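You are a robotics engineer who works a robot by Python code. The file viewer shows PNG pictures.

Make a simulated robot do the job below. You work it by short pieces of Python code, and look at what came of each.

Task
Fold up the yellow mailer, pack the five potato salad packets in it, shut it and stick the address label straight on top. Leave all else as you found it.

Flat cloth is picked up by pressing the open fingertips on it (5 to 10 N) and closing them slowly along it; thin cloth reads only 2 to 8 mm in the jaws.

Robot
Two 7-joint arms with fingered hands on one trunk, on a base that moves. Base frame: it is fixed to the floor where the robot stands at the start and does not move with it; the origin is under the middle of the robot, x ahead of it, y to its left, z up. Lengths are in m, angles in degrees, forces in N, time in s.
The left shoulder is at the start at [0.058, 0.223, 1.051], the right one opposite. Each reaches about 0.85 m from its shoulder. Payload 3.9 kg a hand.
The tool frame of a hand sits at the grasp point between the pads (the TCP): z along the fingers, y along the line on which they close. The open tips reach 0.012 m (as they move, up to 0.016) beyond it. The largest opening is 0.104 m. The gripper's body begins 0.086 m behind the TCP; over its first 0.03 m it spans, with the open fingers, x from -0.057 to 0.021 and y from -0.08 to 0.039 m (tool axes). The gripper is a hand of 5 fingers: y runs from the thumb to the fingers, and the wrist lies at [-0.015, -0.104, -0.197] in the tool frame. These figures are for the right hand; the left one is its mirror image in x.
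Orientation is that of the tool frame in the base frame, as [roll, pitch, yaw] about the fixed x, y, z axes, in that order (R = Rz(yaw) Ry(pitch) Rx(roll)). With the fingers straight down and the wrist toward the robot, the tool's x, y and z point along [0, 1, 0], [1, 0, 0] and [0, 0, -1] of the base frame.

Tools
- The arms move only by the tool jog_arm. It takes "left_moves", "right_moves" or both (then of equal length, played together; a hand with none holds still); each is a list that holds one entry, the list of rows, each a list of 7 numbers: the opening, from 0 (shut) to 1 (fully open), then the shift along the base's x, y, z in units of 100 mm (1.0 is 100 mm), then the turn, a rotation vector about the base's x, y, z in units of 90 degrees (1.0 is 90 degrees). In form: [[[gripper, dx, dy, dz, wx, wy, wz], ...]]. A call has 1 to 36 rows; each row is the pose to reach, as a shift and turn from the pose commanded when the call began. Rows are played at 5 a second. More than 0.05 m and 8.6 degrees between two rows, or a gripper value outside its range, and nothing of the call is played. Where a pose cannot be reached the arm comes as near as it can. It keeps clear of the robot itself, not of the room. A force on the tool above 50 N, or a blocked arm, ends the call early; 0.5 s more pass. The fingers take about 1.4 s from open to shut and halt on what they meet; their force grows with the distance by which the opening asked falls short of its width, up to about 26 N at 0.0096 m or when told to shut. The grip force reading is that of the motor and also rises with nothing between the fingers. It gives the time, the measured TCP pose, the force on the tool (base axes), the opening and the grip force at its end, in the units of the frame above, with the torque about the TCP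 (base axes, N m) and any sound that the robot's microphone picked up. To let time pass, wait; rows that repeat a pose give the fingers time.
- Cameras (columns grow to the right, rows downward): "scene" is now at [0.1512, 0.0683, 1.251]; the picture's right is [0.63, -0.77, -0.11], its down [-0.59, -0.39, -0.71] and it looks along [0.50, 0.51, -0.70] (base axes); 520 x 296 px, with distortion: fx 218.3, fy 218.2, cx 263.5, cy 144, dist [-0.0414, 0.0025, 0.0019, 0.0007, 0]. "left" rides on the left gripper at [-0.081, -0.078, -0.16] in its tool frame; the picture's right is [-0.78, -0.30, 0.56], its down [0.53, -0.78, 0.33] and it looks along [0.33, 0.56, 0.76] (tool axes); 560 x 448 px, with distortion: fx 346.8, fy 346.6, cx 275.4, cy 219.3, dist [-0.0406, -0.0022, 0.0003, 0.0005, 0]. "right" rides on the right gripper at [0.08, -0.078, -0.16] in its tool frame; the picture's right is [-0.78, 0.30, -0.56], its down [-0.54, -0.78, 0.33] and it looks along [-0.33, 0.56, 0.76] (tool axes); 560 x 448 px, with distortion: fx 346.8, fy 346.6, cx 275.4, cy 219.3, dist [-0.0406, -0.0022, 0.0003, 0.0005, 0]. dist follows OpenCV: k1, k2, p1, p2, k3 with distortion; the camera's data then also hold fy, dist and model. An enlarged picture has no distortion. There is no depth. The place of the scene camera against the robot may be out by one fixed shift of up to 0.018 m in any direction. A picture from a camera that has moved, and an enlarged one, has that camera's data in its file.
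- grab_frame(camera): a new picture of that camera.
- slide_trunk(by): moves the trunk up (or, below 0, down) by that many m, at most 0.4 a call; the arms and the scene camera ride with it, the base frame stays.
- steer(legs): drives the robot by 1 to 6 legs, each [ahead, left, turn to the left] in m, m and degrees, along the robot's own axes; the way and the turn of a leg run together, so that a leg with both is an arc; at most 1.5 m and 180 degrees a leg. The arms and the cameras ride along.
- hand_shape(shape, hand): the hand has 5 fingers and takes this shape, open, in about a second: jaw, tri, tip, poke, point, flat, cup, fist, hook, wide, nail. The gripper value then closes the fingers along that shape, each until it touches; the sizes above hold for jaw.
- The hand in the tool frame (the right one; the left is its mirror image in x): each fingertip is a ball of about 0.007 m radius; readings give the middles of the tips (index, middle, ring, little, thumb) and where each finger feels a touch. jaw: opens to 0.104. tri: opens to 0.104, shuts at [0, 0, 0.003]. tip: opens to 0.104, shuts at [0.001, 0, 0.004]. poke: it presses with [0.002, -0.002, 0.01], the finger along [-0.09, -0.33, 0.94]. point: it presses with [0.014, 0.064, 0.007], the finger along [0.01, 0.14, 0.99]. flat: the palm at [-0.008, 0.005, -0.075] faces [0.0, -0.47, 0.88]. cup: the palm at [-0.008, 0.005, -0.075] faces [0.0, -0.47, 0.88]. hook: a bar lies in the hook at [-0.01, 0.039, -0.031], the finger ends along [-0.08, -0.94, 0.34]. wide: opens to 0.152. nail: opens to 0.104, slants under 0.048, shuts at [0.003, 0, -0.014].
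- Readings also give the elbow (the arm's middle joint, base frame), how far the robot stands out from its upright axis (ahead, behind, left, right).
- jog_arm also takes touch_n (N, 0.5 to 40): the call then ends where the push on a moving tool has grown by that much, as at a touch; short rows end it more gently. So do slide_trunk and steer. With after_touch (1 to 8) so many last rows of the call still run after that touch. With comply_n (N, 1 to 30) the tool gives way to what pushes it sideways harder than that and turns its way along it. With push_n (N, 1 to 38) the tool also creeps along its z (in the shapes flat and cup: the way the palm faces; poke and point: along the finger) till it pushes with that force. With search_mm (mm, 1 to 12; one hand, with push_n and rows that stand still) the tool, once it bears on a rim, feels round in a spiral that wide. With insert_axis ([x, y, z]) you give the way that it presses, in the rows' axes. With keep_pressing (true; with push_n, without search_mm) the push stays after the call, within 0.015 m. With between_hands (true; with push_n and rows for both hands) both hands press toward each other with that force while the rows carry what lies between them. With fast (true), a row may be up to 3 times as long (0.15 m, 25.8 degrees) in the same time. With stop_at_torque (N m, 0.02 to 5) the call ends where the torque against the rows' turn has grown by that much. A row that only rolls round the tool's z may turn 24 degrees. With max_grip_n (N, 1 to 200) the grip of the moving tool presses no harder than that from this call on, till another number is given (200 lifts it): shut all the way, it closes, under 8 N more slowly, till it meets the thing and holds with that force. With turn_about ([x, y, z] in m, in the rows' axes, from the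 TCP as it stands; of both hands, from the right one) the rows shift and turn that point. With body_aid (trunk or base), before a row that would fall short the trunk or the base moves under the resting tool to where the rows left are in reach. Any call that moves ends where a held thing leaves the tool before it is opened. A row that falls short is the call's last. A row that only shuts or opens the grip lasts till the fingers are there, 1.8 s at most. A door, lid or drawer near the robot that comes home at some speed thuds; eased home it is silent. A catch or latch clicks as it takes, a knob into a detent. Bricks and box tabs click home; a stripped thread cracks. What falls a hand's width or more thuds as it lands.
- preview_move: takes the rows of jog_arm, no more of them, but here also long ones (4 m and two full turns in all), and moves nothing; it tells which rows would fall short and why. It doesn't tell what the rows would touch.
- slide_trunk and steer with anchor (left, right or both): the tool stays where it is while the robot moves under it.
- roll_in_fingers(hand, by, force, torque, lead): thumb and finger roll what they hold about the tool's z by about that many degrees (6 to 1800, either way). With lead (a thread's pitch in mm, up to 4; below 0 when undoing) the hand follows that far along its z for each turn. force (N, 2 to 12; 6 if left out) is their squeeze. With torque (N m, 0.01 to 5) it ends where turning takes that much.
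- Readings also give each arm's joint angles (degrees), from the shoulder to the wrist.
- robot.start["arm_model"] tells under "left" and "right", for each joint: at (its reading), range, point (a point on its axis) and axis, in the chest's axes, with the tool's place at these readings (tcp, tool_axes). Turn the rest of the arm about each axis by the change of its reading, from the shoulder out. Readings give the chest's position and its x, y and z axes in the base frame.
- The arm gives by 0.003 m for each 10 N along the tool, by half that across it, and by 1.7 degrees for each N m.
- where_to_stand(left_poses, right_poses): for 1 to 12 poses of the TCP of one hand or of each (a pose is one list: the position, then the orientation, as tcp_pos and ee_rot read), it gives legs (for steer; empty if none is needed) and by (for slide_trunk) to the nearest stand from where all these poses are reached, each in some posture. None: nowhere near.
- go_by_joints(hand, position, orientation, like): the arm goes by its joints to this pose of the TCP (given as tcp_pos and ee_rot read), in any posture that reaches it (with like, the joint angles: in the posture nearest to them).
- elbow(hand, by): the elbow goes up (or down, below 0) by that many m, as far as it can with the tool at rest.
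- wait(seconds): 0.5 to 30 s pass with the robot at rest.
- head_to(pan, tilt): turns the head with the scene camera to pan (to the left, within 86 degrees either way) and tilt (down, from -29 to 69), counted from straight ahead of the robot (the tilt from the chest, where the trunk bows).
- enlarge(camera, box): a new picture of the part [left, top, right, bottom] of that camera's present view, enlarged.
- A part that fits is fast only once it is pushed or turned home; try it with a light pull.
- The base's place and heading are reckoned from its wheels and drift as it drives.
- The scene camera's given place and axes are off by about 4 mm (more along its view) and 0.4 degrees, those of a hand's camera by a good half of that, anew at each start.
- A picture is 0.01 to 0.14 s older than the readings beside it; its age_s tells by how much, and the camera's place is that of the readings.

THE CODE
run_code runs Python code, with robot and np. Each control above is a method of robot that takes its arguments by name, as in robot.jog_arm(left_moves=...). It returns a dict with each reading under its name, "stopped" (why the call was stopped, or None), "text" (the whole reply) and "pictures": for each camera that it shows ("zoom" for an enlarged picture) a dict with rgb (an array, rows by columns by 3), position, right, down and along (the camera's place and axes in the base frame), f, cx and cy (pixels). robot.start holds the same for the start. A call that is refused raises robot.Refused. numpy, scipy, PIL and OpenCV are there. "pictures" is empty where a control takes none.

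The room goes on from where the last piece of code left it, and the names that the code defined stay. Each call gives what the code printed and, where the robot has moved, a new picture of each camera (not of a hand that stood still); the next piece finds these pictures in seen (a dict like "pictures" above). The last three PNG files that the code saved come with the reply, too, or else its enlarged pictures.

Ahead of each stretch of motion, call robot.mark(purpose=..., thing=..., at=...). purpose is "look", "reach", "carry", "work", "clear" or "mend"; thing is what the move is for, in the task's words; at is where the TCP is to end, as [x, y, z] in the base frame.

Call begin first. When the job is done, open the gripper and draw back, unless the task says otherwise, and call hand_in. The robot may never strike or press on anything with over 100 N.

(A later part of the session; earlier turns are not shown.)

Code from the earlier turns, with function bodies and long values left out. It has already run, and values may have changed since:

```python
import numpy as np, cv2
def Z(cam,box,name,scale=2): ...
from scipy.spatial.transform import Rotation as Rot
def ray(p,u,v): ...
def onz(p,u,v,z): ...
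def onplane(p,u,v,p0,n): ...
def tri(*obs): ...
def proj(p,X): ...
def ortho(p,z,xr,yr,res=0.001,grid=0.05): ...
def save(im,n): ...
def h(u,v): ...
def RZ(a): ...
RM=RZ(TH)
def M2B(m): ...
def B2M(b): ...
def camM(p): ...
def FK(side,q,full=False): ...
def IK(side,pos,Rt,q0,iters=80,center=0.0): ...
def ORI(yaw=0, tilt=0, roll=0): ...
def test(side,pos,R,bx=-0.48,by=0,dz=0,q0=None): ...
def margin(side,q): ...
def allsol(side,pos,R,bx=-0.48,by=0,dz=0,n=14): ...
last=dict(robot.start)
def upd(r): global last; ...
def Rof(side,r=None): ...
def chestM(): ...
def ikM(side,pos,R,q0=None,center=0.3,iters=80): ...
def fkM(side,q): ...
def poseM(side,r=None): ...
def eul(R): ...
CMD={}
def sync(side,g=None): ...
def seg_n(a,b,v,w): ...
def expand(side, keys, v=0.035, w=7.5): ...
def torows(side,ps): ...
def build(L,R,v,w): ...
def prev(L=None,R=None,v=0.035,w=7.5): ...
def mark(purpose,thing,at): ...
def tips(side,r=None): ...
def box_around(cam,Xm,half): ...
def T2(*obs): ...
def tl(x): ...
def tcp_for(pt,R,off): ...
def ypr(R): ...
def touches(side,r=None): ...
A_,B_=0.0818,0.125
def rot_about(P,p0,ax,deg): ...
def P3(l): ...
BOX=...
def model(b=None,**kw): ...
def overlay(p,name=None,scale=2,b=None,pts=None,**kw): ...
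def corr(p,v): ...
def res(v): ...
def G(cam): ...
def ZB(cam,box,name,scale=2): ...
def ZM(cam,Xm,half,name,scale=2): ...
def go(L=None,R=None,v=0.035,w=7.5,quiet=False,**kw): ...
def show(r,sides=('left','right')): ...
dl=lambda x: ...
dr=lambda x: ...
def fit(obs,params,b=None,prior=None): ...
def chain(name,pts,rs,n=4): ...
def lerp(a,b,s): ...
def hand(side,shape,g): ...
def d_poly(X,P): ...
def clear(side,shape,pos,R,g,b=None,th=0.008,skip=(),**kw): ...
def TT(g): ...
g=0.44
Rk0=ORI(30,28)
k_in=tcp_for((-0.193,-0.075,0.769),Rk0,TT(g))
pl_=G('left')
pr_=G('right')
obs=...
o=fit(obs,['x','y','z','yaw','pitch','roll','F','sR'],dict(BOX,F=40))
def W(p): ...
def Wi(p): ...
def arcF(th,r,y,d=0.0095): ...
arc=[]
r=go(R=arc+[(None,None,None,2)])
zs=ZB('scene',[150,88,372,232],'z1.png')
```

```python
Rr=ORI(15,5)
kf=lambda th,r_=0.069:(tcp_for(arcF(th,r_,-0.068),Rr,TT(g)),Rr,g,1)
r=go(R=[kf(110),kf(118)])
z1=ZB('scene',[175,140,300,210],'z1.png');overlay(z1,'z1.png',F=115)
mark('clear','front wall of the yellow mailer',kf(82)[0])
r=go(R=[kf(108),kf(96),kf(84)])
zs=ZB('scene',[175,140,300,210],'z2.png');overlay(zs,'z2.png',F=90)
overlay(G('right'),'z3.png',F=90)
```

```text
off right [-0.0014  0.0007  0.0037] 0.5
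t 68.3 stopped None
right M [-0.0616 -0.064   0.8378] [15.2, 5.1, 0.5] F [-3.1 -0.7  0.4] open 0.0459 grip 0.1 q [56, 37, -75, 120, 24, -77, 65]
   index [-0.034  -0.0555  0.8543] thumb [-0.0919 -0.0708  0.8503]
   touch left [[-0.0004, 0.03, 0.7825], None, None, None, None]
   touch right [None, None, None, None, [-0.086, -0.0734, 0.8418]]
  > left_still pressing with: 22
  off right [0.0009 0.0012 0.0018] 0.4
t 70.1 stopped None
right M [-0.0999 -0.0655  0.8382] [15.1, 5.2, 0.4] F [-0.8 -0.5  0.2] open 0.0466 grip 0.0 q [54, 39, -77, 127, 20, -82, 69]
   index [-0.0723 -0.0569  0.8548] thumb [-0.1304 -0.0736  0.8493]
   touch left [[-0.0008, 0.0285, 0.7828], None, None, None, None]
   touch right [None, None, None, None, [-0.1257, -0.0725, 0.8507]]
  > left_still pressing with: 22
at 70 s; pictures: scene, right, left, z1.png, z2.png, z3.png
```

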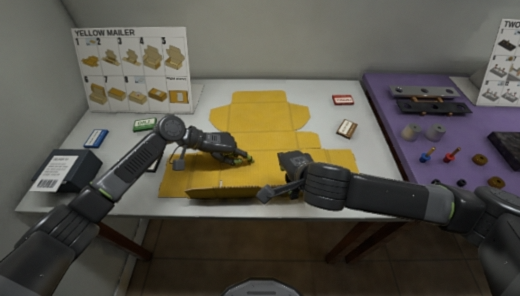

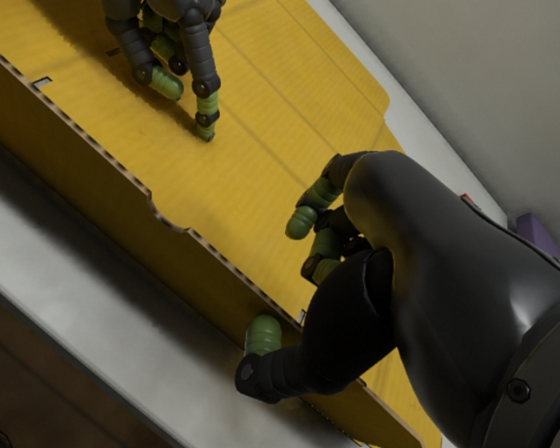

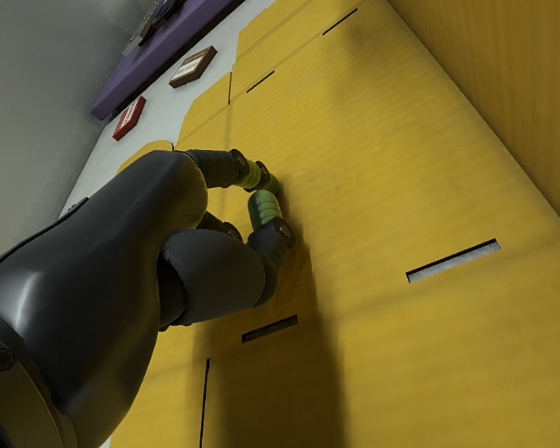

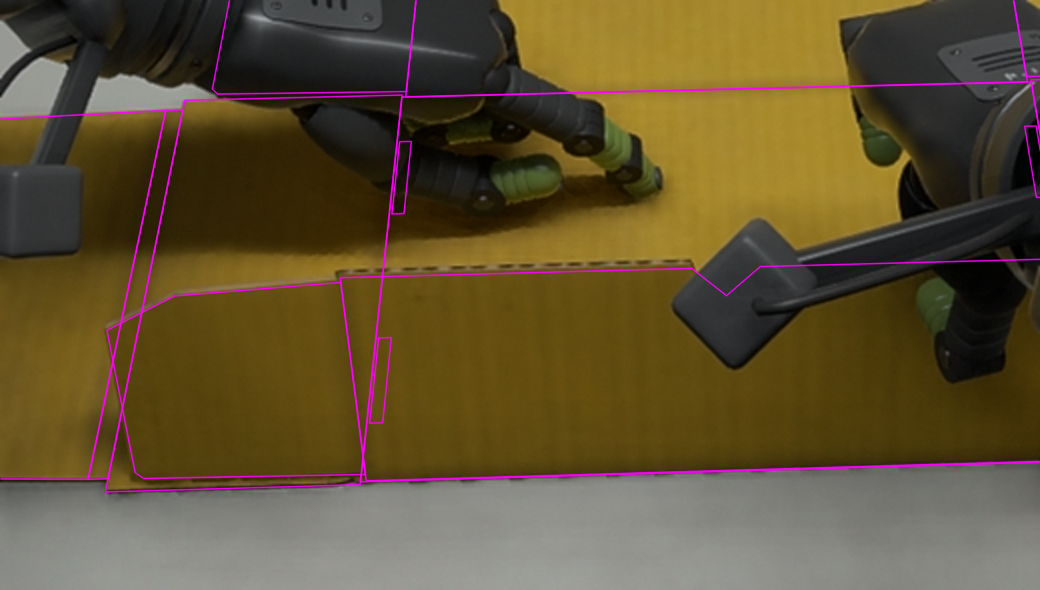

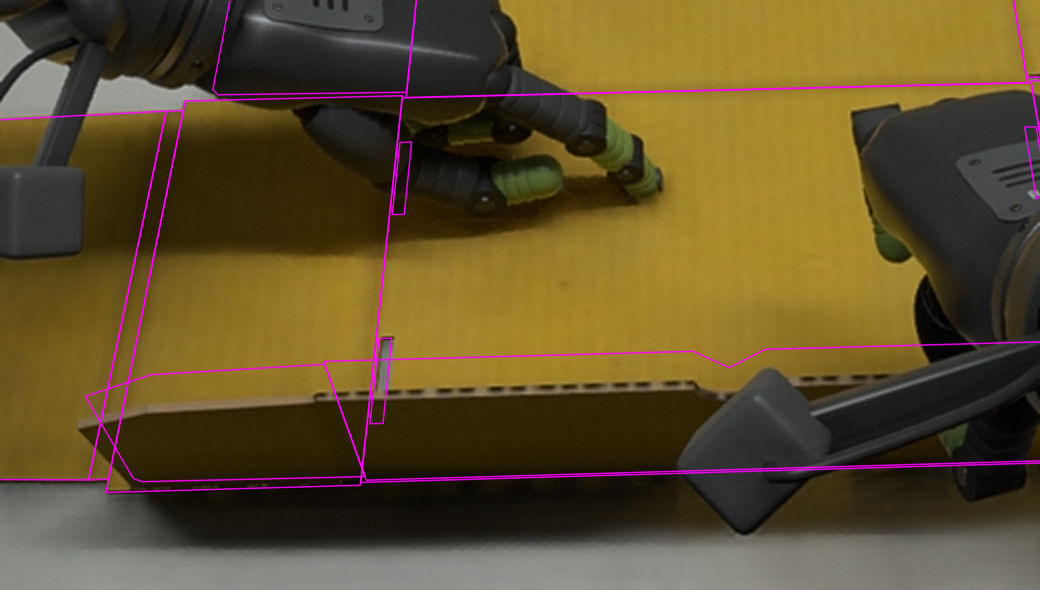

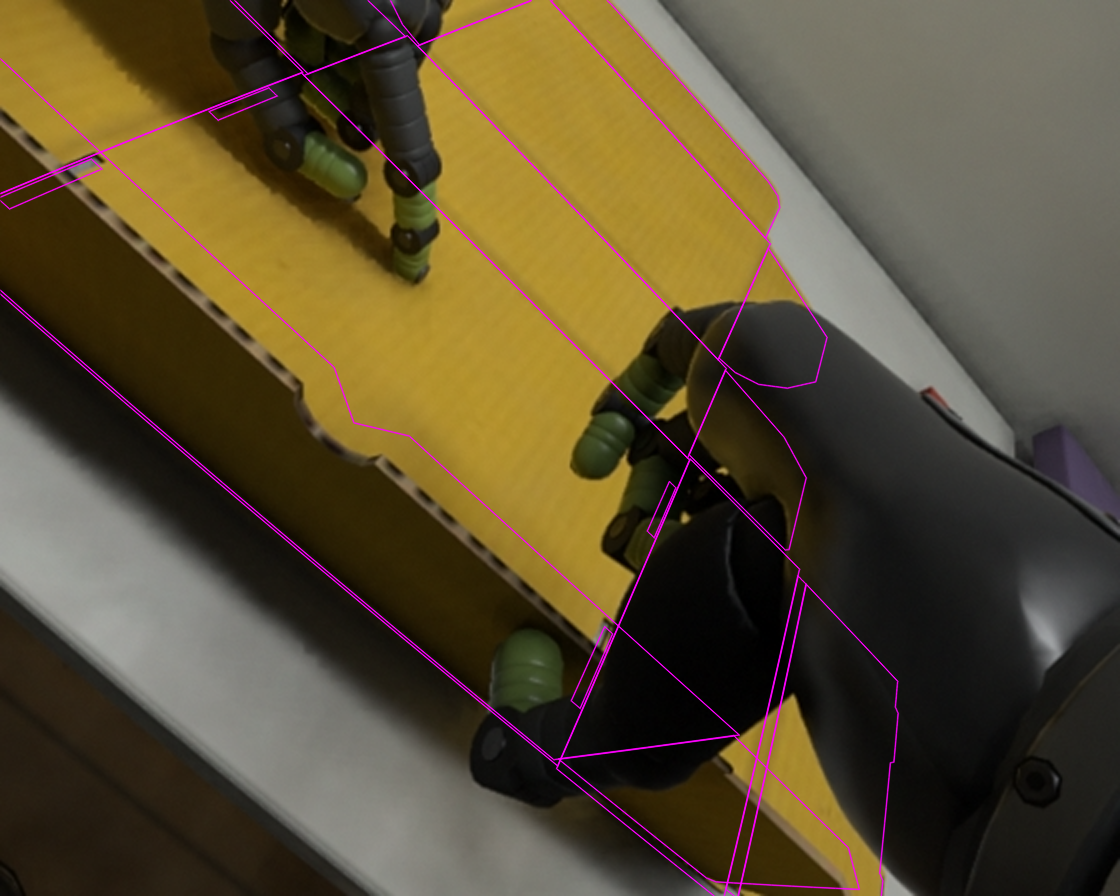

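```python
BOX.update(x=-0.0367,y=0.001,yaw=2.7)
pl,Rl=poseM('left')
for th in(110,120,130,140,146):
    k=kf(th);print(th,'R',clear('right','nail',k[0],k[1],g,F=th,th=0.012),'L',clear('left','point',pl,Rl,1,F=th,th=0.015))
def hands_gap(shL,L,shR,R):
    N1,P1,r1=hand('left',shL,L[2]);N2,P2,r2=hand('right',shR,R[2])
    X1=P1@L[1].T+L[0];X2=P2@R[1].T+R[0];D=np.linalg.norm(X1[:,None]-X2[None],axis=2)-r1[:,None]-r2[None]
    i,j=np.unravel_index(D.argmin(),D.shape);return N1[i],N2[j],int(D[i,j]*1000)
print(hands_gap('point',(pl,Rl,1),'nail',kf(146)))
```

```text
110 R {'front': ('thtip', 1)} L {'bottom': ('ixtip', -1), 'table': ('ixtip', 3)}
120 R {'front': ('thtip', 1)} L {'bottom': ('ixtip', -1), 'table': ('ixtip', 3)}
130 R {'front': ('thtip', 1)} L {'bottom': ('ixtip', -1), 'table': ('ixtip', 3)}
140 R {'front': ('thtip', 2)} L {'bottom': ('ixtip', -1), 'table': ('ixtip', 3)}
146 R {'front': ('thtip', 2)} L {'bottom': ('ixtip', -1), 'table': ('ixtip', 3)}
('ix1', 'ix1', 75)
at 70 s; pictures: none, as the robot has not moved
```

```python
sync('right')
mark('work','fold up the front wall of the yellow mailer',kf(141)[0])
r=go(R=[kf(100),kf(115),kf(128),kf(136),kf(141),kf(141)])
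z1=ZB('scene',[175,140,300,210],'z1.png');overlay(z1,'z1.png',F=140)
mark('clear','front wall of the yellow mailer',kf(80)[0])
r=go(R=[kf(128),kf(112),kf(96),kf(80,0.066)])
zs=ZB('scene',[175,140,300,210],'z2.png');overlay(zs,'z2.png',F=90)
```

```text
off right [-0.0027  0.0006  0.0026] 0.5
t 71.8 stopped None
right M [-0.0388 -0.0615  0.8222] [15.2, 4.6, 0.1] F [-10.4  -2.1   6.6] open 0.0473 grip 0.0 q [56, 35, -75, 114, 24, -74, 62]
   index [-0.0111 -0.0528  0.8385] thumb [-0.0705 -0.069   0.8339]
   touch left [[-0.0017, 0.0296, 0.7839], None, None, None, None]
   touch right [None, None, None, None, [-0.0648, -0.0704, 0.8257]]
  > left_still pressing with: 22
  off right [ 0.001  -0.0007  0.0023] 0.4
t 73.1 stopped None
right M [-0.1035 -0.0661  0.8344] [15.1, 4.6, 0.0] F [-0.6  0.3  0.8] open 0.0459 grip 0.0 q [53, 38, -76, 127, 20, -82, 68]
   index [-0.0758 -0.0574  0.8507] thumb [-0.1343 -0.0734  0.8466]
   touch left [[-0.0027, 0.0299, 0.7827], None, None, None, None]
   touch right [None, None, None, None, [-0.1273, -0.0726, 0.8475]]
  > left_still pressing with: 22
at 73 s; pictures: scene, right, left, z1.png, z2.png
```

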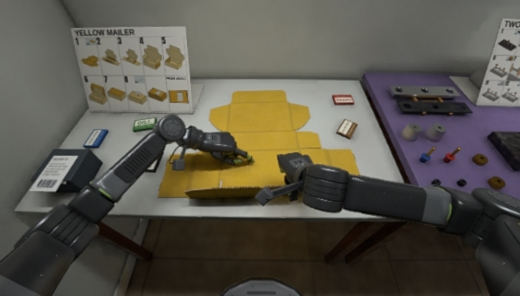

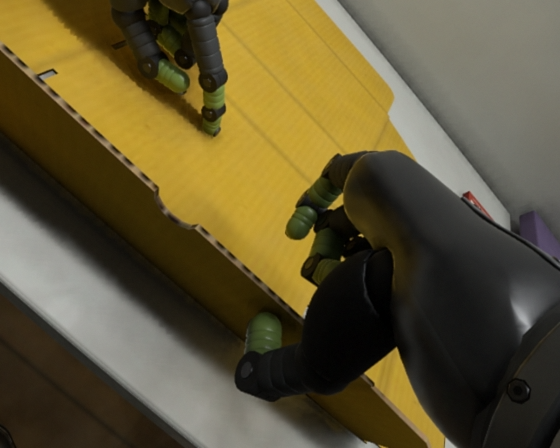

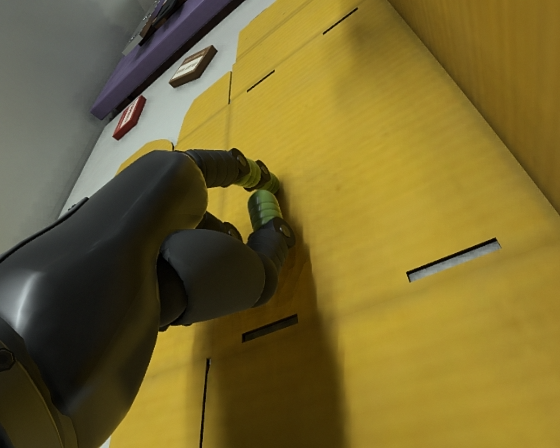

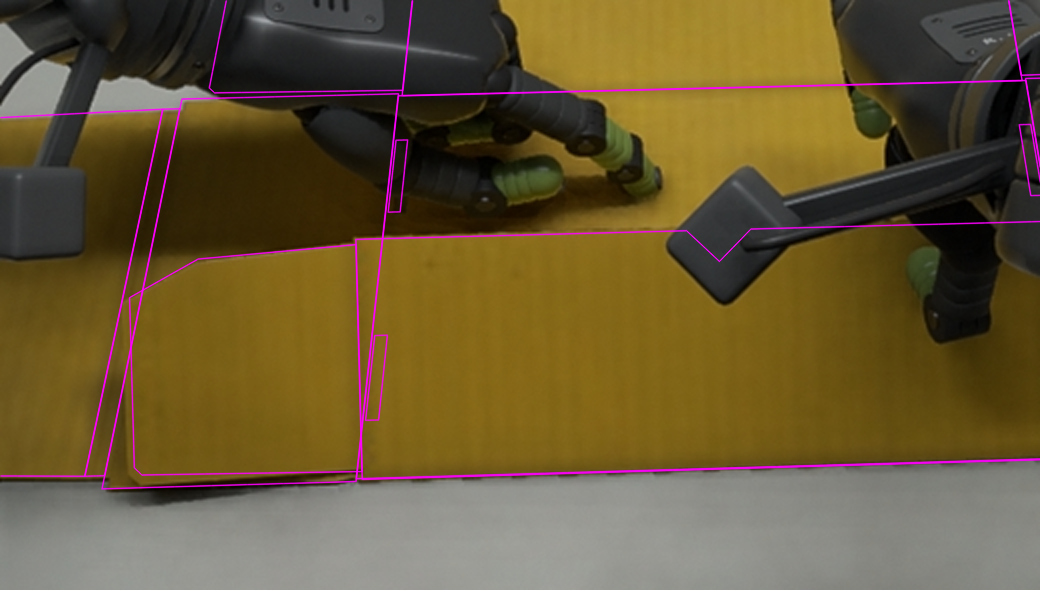

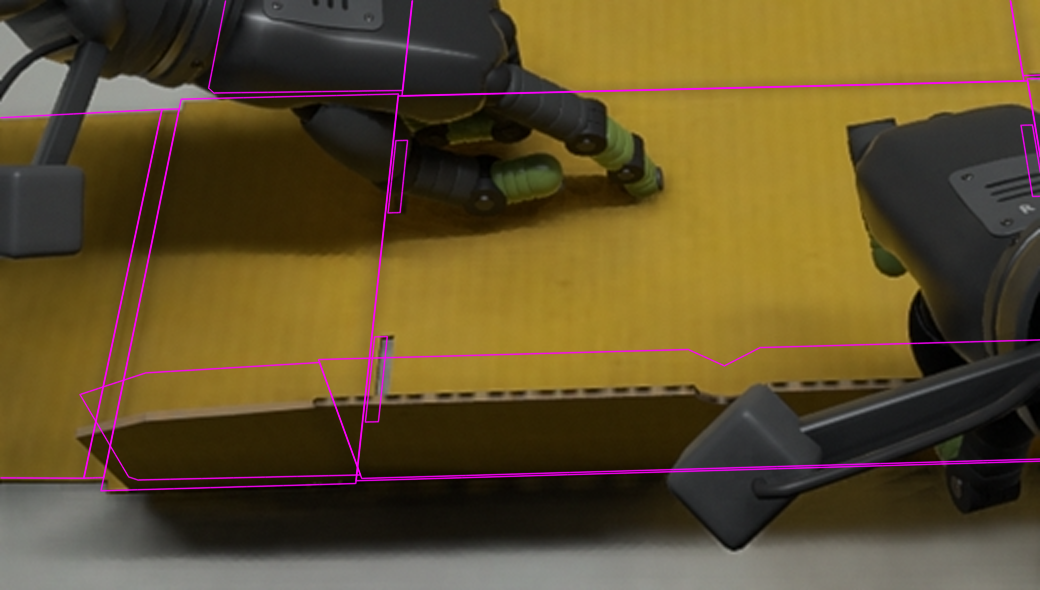

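```python
sync('right')
mark('clear','front wall of the yellow mailer',kf(58,0.066)[0])
r=go(R=[kf(68,0.066),kf(58,0.066),kf(58,0.066)])
zs=ZB('scene',[175,140,300,210],'z2.png');overlay(zs,'z2.png',F=70)
pr_=G('right');overlay(pr_,'z3.png',F=70)
```

```text
t 74.0 stopped None
right M [-0.1253 -0.0671  0.8196] [15.2, 5.2, -0.2] F [0.3 0.2 0. ] open 0.046 grip 0.0 q [51, 39, -80, 130, 14, -83, 71]
   index [-0.0978 -0.0583  0.8362] thumb [-0.1562 -0.0745  0.8315]
   touch left [[-0.0027, 0.0294, 0.7836], None, None, None, None]
  > left_still pressing with: 22
at 74 s; pictures: scene, right, left, z2.png, z3.png
```

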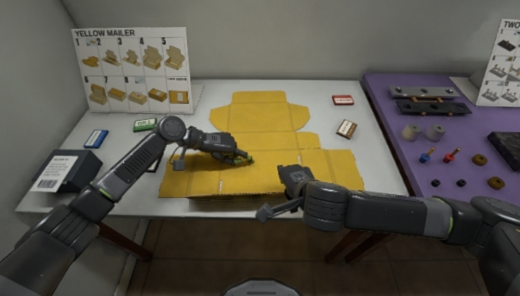

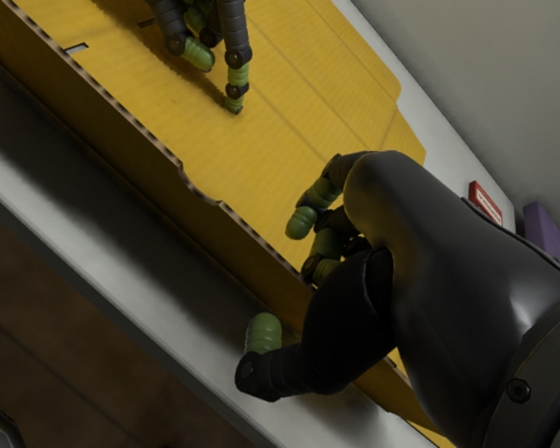

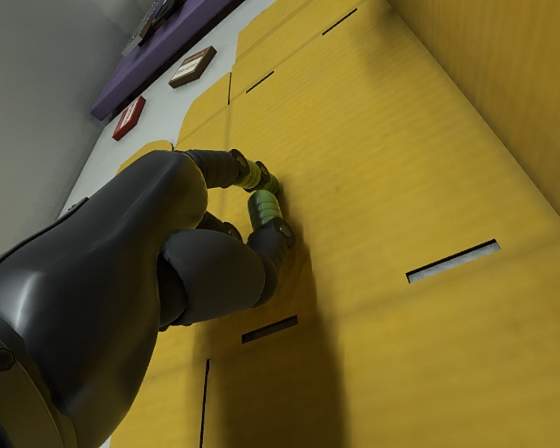

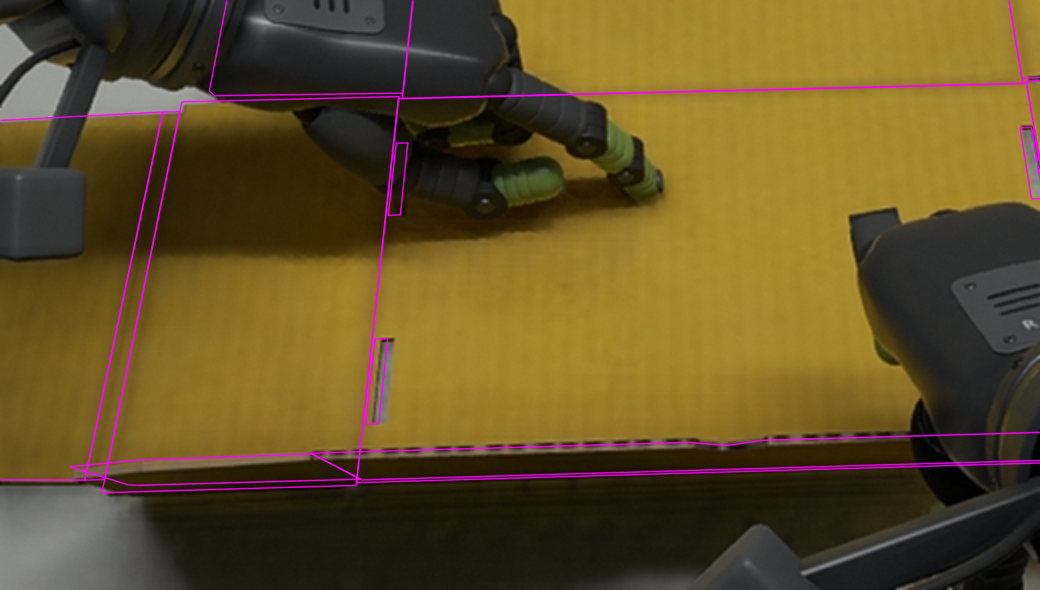

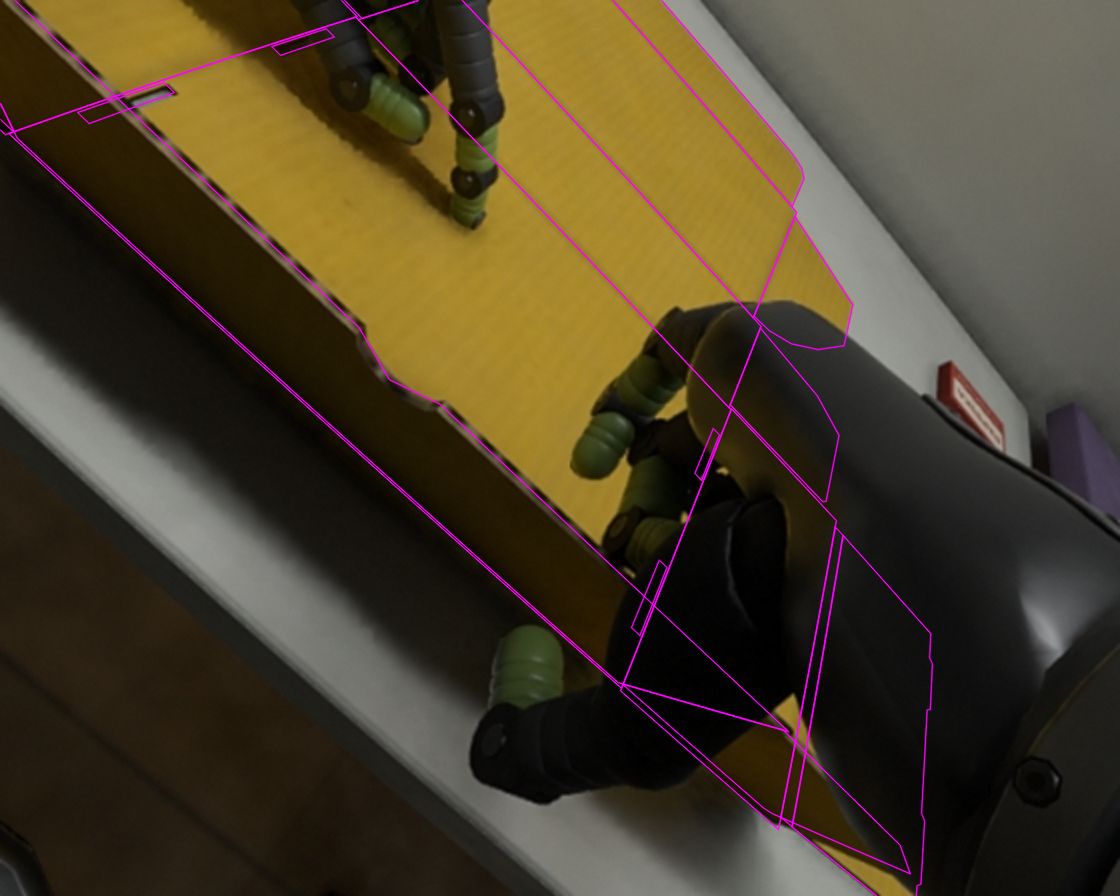

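```python
BOX.update(F=70,y=0.0)
sync('right')
def wallF(th,r,y): 
    t=np.radians(th);return W([-A_-r*np.cos(t),y,0.7815+r*np.sin(t)])
Rp=ORI(2.7,10);pp=wallF(80,0.052,-0.045)
mark('reach','front wall of the yellow mailer',pp)
r=go(R=[(pp+[-0.004,0,0.028],Rp,0.6,3)])
r=upd(robot.hand_shape(shape='jaw',hand='right'));sync('right',1.0);show(r,['right'])
print(clear('right','jaw',pp,Rp,0.5),clear('right','jaw',pp,Rp,0.0,F=80))
if not r['stopped']:
    r=go(R=[(pp+[0,0,0.008],Rp,0.6,2),(pp,Rp,0.3,2),(pp,Rp,0.0,2),(pp,Rp,0.0,1)],max_grip_n=20)
    print(r['right_fingertips'])
zs=ZB('scene',[200,140,360,230],'z2.png');overlay(zs,'z2.png',F=80)
```

```text
off right [-0.001  -0.0002 -0.0018] 0.5
t 75.0 stopped None
right M [-0.1303 -0.0494  0.8589] [2.2, 9.9, 0.2] F [1.3 0.1 0.5] open 0.0613 grip 0.0 q [50, 29, -78, 133, 7, -103, 80]
   index [-0.0936 -0.0482  0.8693] thumb [-0.1688 -0.0508  0.8556]
   touch left [[-0.0036, 0.0299, 0.7836], None, None, None, None]
  > left_still pressing with: 22
t 75.9 stopped None
right M [-0.1305 -0.0492  0.8585] [2.5, 9.9, 0.2] F [-0.1 -0.4 -0.2] open 0.0967 grip 0.1 q [50, 29, -78, 133, 7, -103, 80]
   index [-0.0738 -0.0413  0.8651] thumb [-0.1876 -0.0501  0.8461]
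   touch left [[-0.0019, 0.0298, 0.7829], None, None, None, None]
  > left_still pressing with: 22
{} {'front': ('rtip', -2)}
t 79.8 stopped None
right M [-0.1251 -0.0496  0.832 ] [2.9, 10.1, 0.2] F [ 0.6 -0.8  0.3] open 0.0 grip 20.2 q [49, 30, -80, 130, 4, -98, 81]
   index [-0.1233 -0.0411  0.828 ] thumb [-0.1363 -0.0497  0.828 ]
   touch left [[-0.003, 0.0303, 0.7838], None, None, None, None]
   touch right [[-0.1275, -0.0417, 0.8279], [-0.1276, -0.0616, 0.8276], [-0.1277, -0.0771, 0.8301], None, [-0.1311, -0.0495, 0.8288]]
  > left_mean force: [2.24, 3.58, 21.94]
  > left_still pressing with: 22
  > right_mean force: [-0.13, -0.32, -0.16]
[[0.0084, 0.0015, 0.0044], [-0.0113, 0.002, 0.0033], [-0.0272, 0.0014, 0.002], [-0.0423, 0.0005, -0.0126], [0.0004, -0.0117, 0.002]]
at 80 s; pictures: scene, right, z2.png
```

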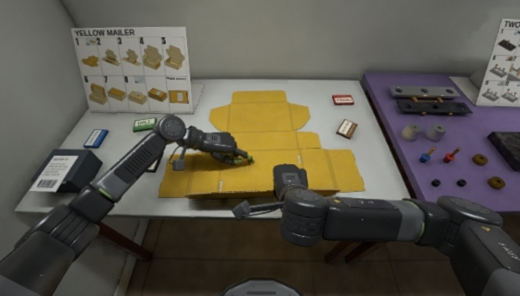

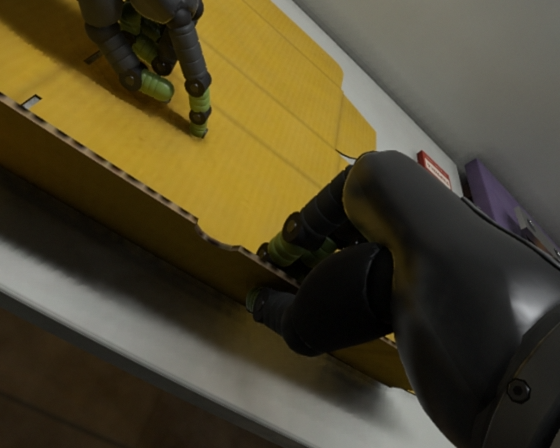

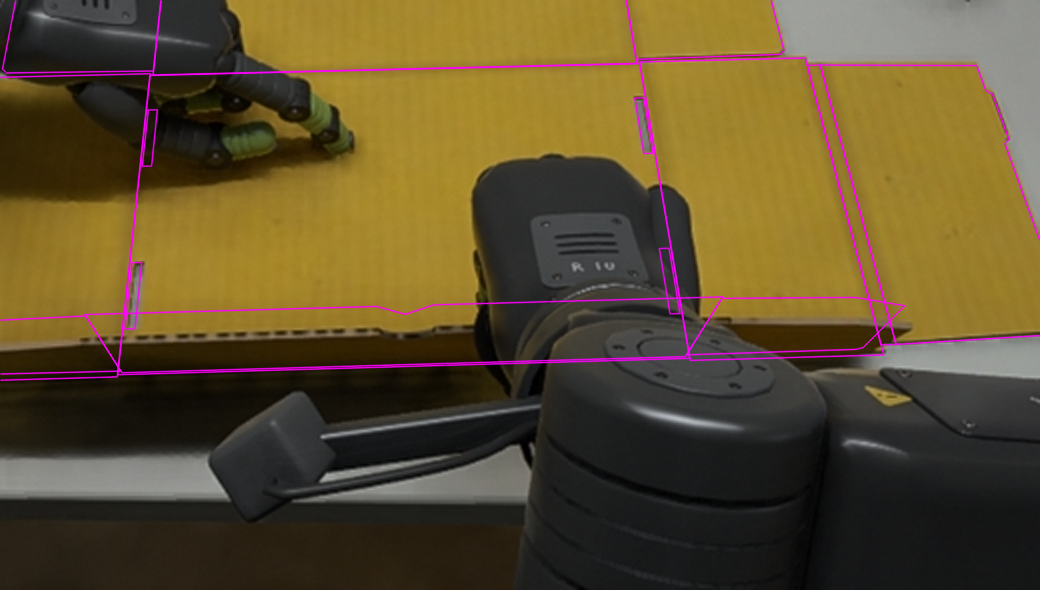

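```python
BOX.update(F=72)
sync('left');l0=CMD['left'][0]
Rfl=ORI(-87.3,3)
hov=np.array([0.095,0.335,0.825])
mark('reach','back wall of the yellow mailer',hov)
r=go(L=[(l0+[0.005,0.01,0.025],None,None,2),(hov+[-0.01,-0.02,0.005],Rfl,None,7),(hov,Rfl,None,1)])
r=upd(robot.hand_shape(shape='flat',hand='left'));sync('left',1.0);show(r,['left'])
print(r['left_fingertips']);print(tips('left').round(4))
zb=ZM('scene',poseM('left')[0]+[0,-0.02,0.04],60,'z2.png')
```

```text
off left [-0.0071 -0.0085 -0.012 ] 3.3
t 82.5 stopped None
left M [0.0879 0.3265 0.813 ] [-88.1, -0.2, 0.0] F [ 0.5 -0.3 -0.6] open 0.0957 grip 0.1 q [76, 21, -43, 7, 84, -90, -109]
   index [0.0771 0.265  0.8129] thumb [0.072  0.296  0.8403]
   touch right [[-0.1262, -0.0453, 0.8301], [-0.1265, -0.0614, 0.8303], [-0.126, -0.0771, 0.8325], None, [-0.1303, -0.0496, 0.8312]]
  > left hand out of reach, approached as far as the arm can: row 10 (row 10: the arm is stretched; short by 0.015 m and 0.0 degrees)
t 83.5 stopped None
left M [0.0878 0.3263 0.8126] [-88.1, -0.4, 0.0] F [-0.2  0.3  1.1] open 0.0957 grip 0.0 q [76, 21, -43, 7, 84, -90, -109]
   index [0.0786 0.2318 0.8325] thumb [0.0481 0.2684 0.8607]
   touch right [[-0.1272, -0.044, 0.8293], [-0.1255, -0.0596, 0.8298], [-0.1252, -0.077, 0.8326], None, [-0.1305, -0.0504, 0.8314]]
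[[-0.0122, 0.094, -0.0206], [0.0128, 0.0985, -0.0119], [0.0313, 0.0886, -0.0142], [0.0566, 0.0658, -0.027], [-0.0415, 0.0563, -0.0485]]
[[0.0786 0.2318 0.8325]
 [0.1038 0.2282 0.8238]
 [0.1219 0.2387 0.8262]
 [0.1465 0.2622 0.8391]
 [0.0481 0.2684 0.8607]]
at 83 s; pictures: scene, left, z2.png
```

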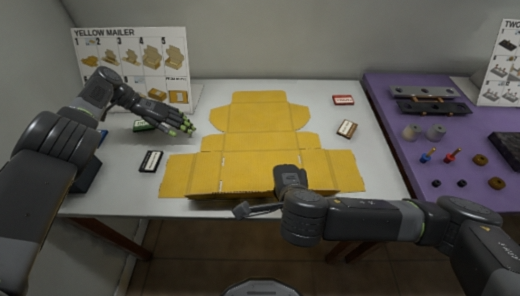

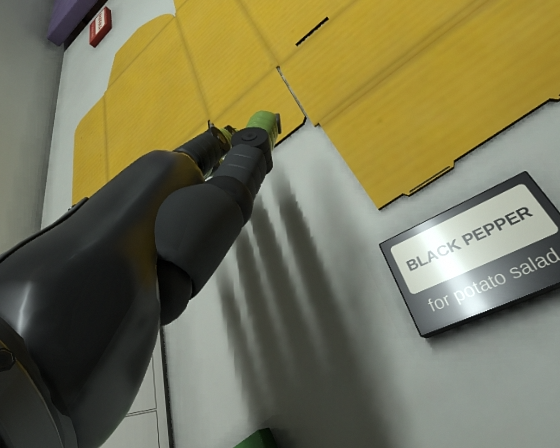

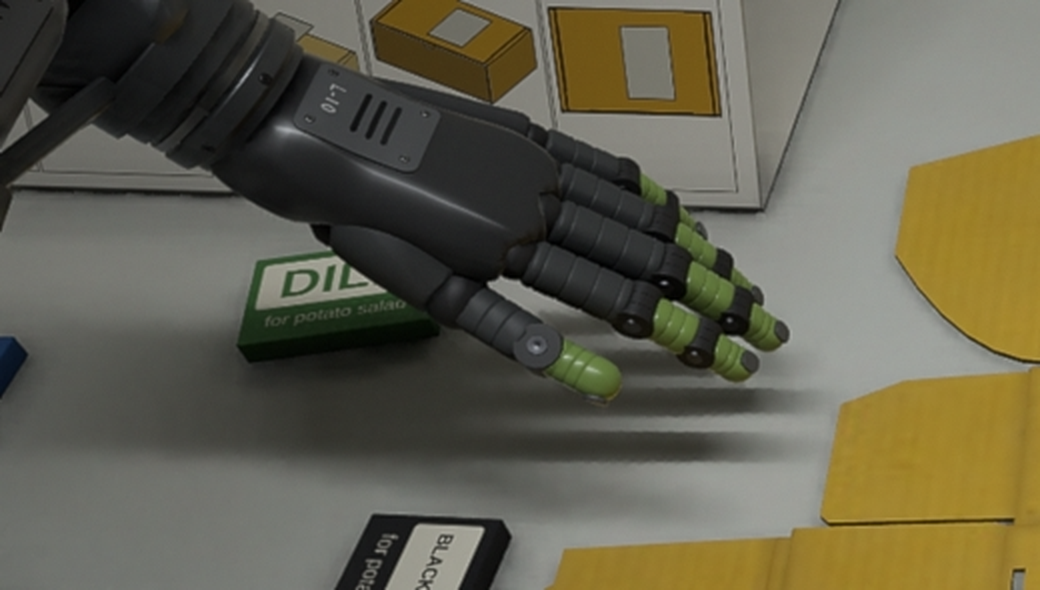

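```python
sync('left')
Rw=ORI(-72,45)
THJ={'left':np.array([0,-0.0588,0.002]),'right':np.array([0,-0.0585,0.002])}
a=tcp_for((0.035,0.245,0.83),Rw,THJ['left'])
print(a,ikM('left',a,Rw)[0].round())
for tl_,yw,pt in((57,-72,(0.045,0.225,0.79)),(57,-72,(0.052,0.185,0.79)),(57,-80,(0.052,0.185,0.79)),(0,-87,(0.065,0.19,0.845))):
    R_=ORI(yw,tl_);p=tcp_for(pt,R_,THJ['left']);q,e,P=ikM('left',p,R_,[50,35,-40,60,110,-70,-90]);print(q.round(),round(e,4),P[3].round(2),P[5].round(2),clear('left','jaw',p,R_,1,th=0.025))
prev(L=[(a,Rw,1.0)])
```

```text
[0.04741126 0.20680208 0.87299209] [ 169.  -22.  -39.    3.   88. -107. -171.]
[ 38.  21.  -3.  46. 114. -85. -98.] 0.0001 [-0.29  0.34  0.92] [-0.    0.41  0.86] {'eBL': ('thtip', 12), 'sL': ('thtip', 6), 'tL': ('thtip', 7), 'iL': ('thtip', 7), 'table': ('thtip', 1), 'pepper': ('wrist0', 21)}
[ 37.  18.  -5.  49. 113. -81. -97.] 0.0001 [-0.29  0.32  0.91] [0.01 0.37 0.86] {'eBL': ('thtip', -3), 'sL': ('thtip', 7), 'tL': ('th1', 14), 'iL': ('th1', 16), 'table': ('thtip', 1), 'pepper': ('wristbase', 13)}
[  46.   18.   -9.   35.  114.  -91. -102.] 0.0001 [-0.25  0.32  0.94] [0.03 0.38 0.86] {'eBL': ('thtip', -3), 'sL': ('thtip', 7), 'tL': ('th1', 15), 'iL': ('th1', 18), 'table': ('thtip', 1), 'pepper': ('wristbase', 13)}
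[ 67.  26. -58.  59.  93. -76. -65.] 0.0 [-0.2   0.35  1.04] [0.08 0.24 1.04] {}
7 rows: every row is in reach
left fingertips at the last pose, as now bent (base frame): [[0.61, 0.381, 0.955], [0.635, 0.391, 0.952], [0.642, 0.41, 0.945], [0.644, 0.445, 0.939], [0.557, 0.394, 0.947]]
at 83 s; pictures: scene
```

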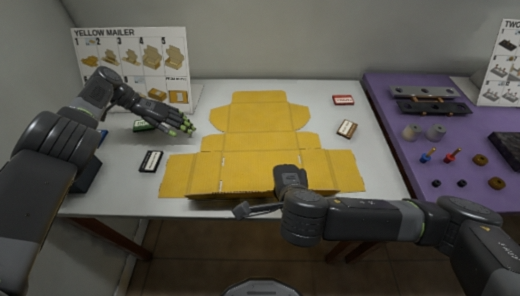

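```python
sync('right');sync('left')
PIN0=[CMD['right'][0].copy(),CMD['right'][1].copy()]
def rolled(pose,deg,edge_y,shift=(0,0,0)):
    ax=RZ(np.radians(BOX['yaw']))@[1,0,0];Q=Rot.from_rotvec(ax*np.radians(deg)).as_matrix();p0=W([0,edge_y,0.780])
    return Q@(pose[0]-p0)+p0+shift,Q@pose[1]
pr1,Rr1=rolled(PIN0,5.5,-0.125,(-0.018,0,0.001))
Rw=ORI(-75,55)
a=tcp_for((0.045,0.24,0.825),Rw,THJ['left'])
r=prev(L=[(a,Rw,1.0,8)],R=[(pr1,Rr1,0.0,6)])
if 'every row' in r['text']:
    mark('work','tilt the yellow mailer to get under its back ear',pr1)
    r=go(L=[(a,Rw,1.0,8)],R=[(pr1,Rr1,0.0,6)])
    r=upd(robot.hand_shape(shape='jaw',hand='left'));sync('left',1.0);show(r,['left']);print(r['left_fingertips'])
zb=ZM('scene',(0.03,0.24,0.83),50,'z1.png');zl=ZB('left',[180,130,420,440],'z2.png')
b2=dict(BOX,x=BOX['x']-0.018,roll=5.5,z=0.783+0.012+0.001,sR=6,eBR=6,dR=6)
overlay(G('left'),'z3.png',b=b2)
```

```text
8 rows: every row is in reach
left fingertips at the last pose, as now bent (base frame): [[0.602, 0.395, 0.964], [0.628, 0.404, 0.962], [0.637, 0.422, 0.955], [0.641, 0.456, 0.944], [0.552, 0.41, 0.948]]
right fingertips at the last pose, as now bent (base frame): [[0.521, 0.119, 0.84], [0.528, 0.105, 0.837], [0.536, 0.089, 0.84], [0.542, 0.074, 0.85], [0.512, 0.108, 0.837]]
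  off left [-0.0009 -0.0037 -0.0007] 0.3
  off right [-0.002   0.      0.0002] 0.5
t 86.3 stopped None
left M [0.0524 0.2053 0.8736] [-74.9, 55.2, -0.2] F [ 0.1 -0.3 -1.1] open 0.0957 grip 0.0 q [41, 28, -15, 50, 124, -82, -94]
   index [0.05   0.1691 0.9673] thumb [0.0117 0.2012 0.946 ]
right M [-0.143  -0.0553  0.8426] [2.7, 10.1, 5.4] F [ 0.   0.  -0.9] open 0.0 grip 20.2 q [46, 34, -79, 136, 3, -96, 84]
   index [-0.1417 -0.0481  0.8398] thumb [-0.1541 -0.0555  0.8375]
   touch right [[-0.1454, -0.048, 0.8393], [-0.146, -0.065, 0.8366], [-0.1464, -0.0825, 0.8393], None, [-0.1498, -0.0548, 0.8389]]
t 87.2 stopped None
left M [0.0524 0.2054 0.8735] [-74.9, 55.2, -0.2] F [-0.8  0.8  0.7] open 0.1003 grip 0.0 q [41, 28, -15, 50, 124, -83, -94]
   index [0.057  0.1694 0.9215] thumb [0.0372 0.2289 0.8287]
   touch right [[-0.1454, -0.0476, 0.8383], [-0.1457, -0.0644, 0.8362], [-0.1464, -0.0819, 0.8397], None, [-0.149, -0.055, 0.8388]]
[[-0.0051, 0.0599, 0.0021], [0.011, 0.0606, 0.0042], [0.0283, 0.0633, -0.001], [0.0441, 0.0607, -0.0211], [-0.0084, -0.052, 0.0037]]
at 87 s; pictures: scene, right, left, z1.png, z2.png, z3.png
```

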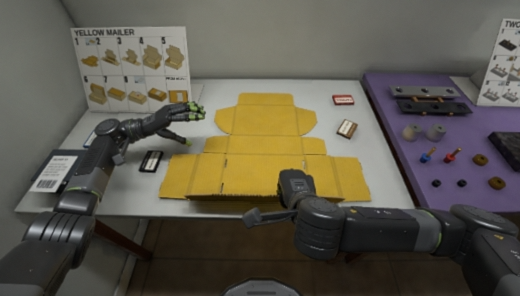

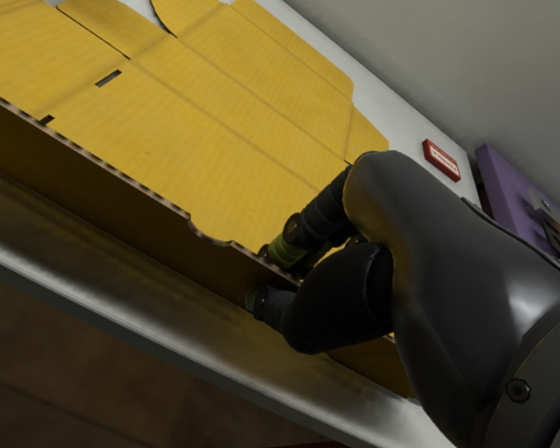

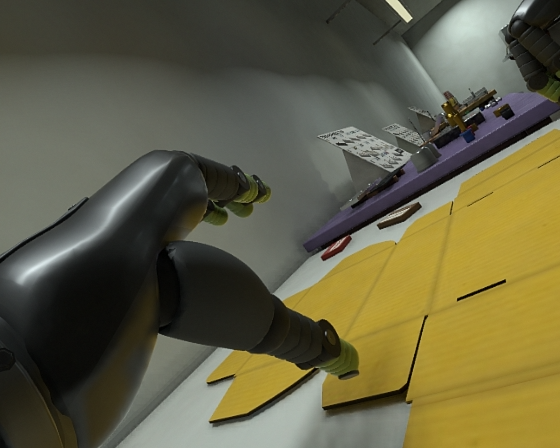

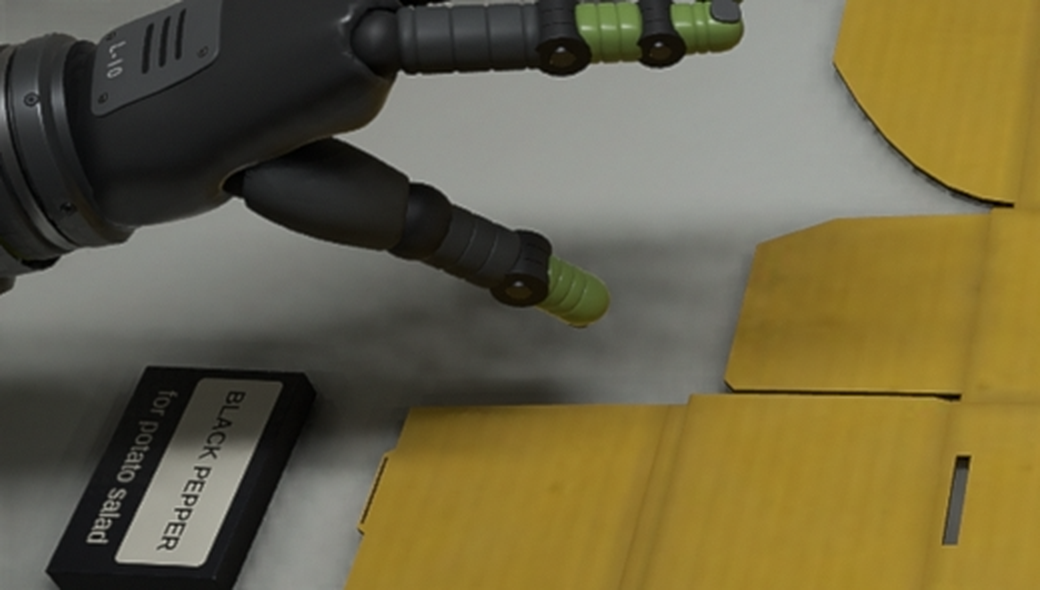

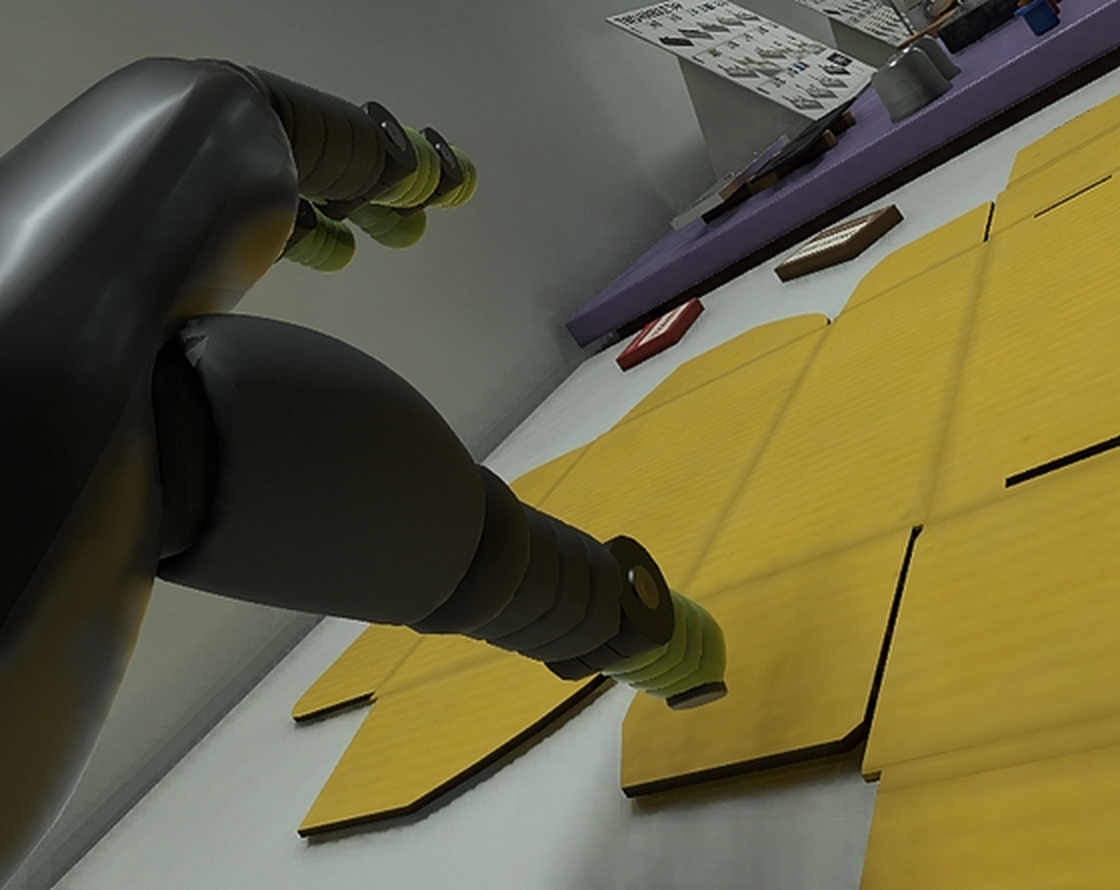

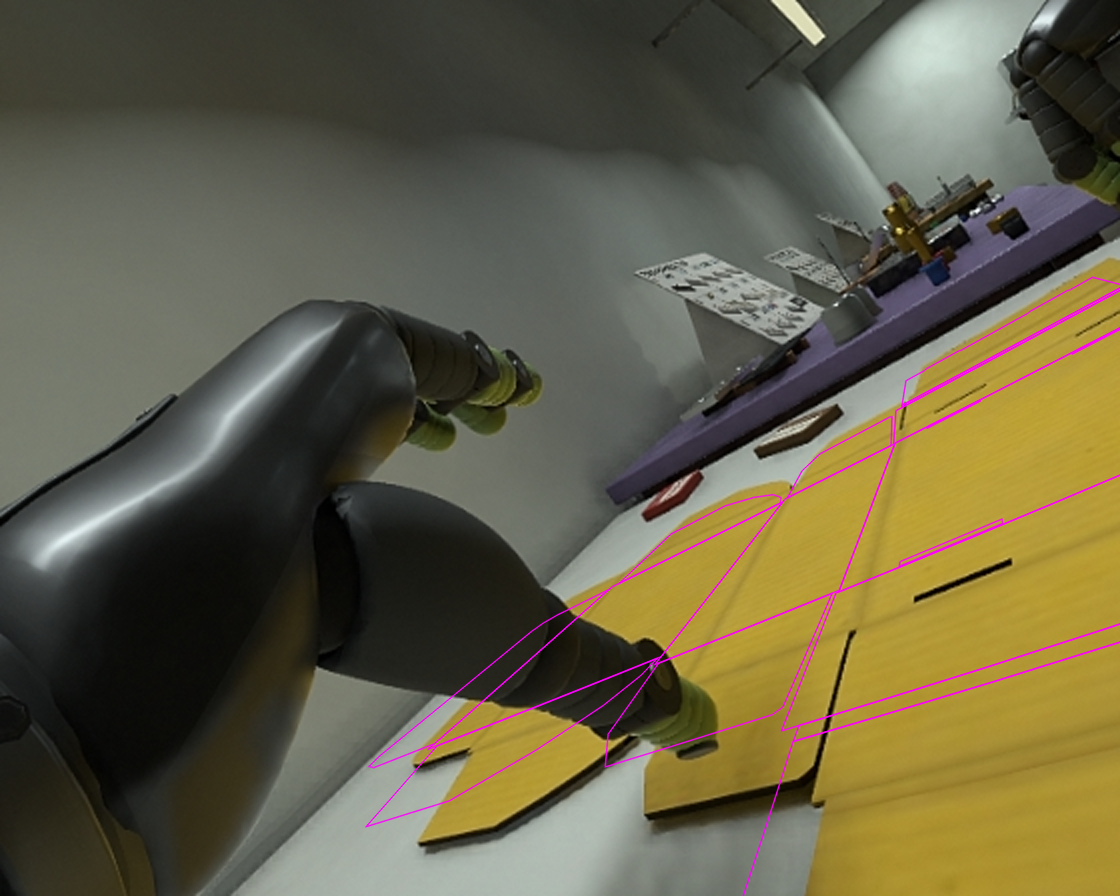

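```python
zs=ZB('scene',[150,88,372,232],'z1.png');zr=ZB('right',[0,0,300,240],'z2.png')
for n,a_,b_ in[('ear3',(757,245),(621,788)),('ear2',(725,381),(845,738)),('sL1',(690,394),(861,774)),('dust4',(834,63),(409,806))]:
    print(n,T2((zb,*a_),(zl,*b_)))
pl,Rl=poseM('left')
print('thumb IP',tl(T2((zb,518,288),(zl,644,586))),'DIP',tl(T2((zb,661,52),(zl,440,150))),'PIP',tl(T2((zb,563,58),(zl,393,135))),'thumb MCP',tl(T2((zb,425,220),(zl,470,550))),'tip',tl(T2((zb,585,303),(zl,688,655))))
```

```text
ear3 (array([0.09252498, 0.19176082, 0.78644527]), [0.0015, 0.0015])
ear2 (array([0.03463647, 0.19110707, 0.78686136]), [0.001, 0.001])
sL1 (array([0.02953016, 0.20132494, 0.78645613]), [0.0009, 0.0009])
dust4 (array([0.1794932 , 0.1802405 , 0.78616262]), [0.0019, 0.0019])
thumb IP (array([-0.0228, -0.0415, -0.0172]), [0.0007, 0.0007]) DIP (array([-0.0168,  0.0566, -0.0141]), [0.0028, 0.0028]) PIP (array([-0.0186,  0.0462, -0.0369]), [0.0022, 0.0022]) thumb MCP (array([-0.0121, -0.0337, -0.0461]), [0.0002, 0.0002]) tip (array([-0.0163, -0.0489,  0.0057]), [0.0007, 0.0007])
at 87 s; pictures: z1.png, z2.png
```

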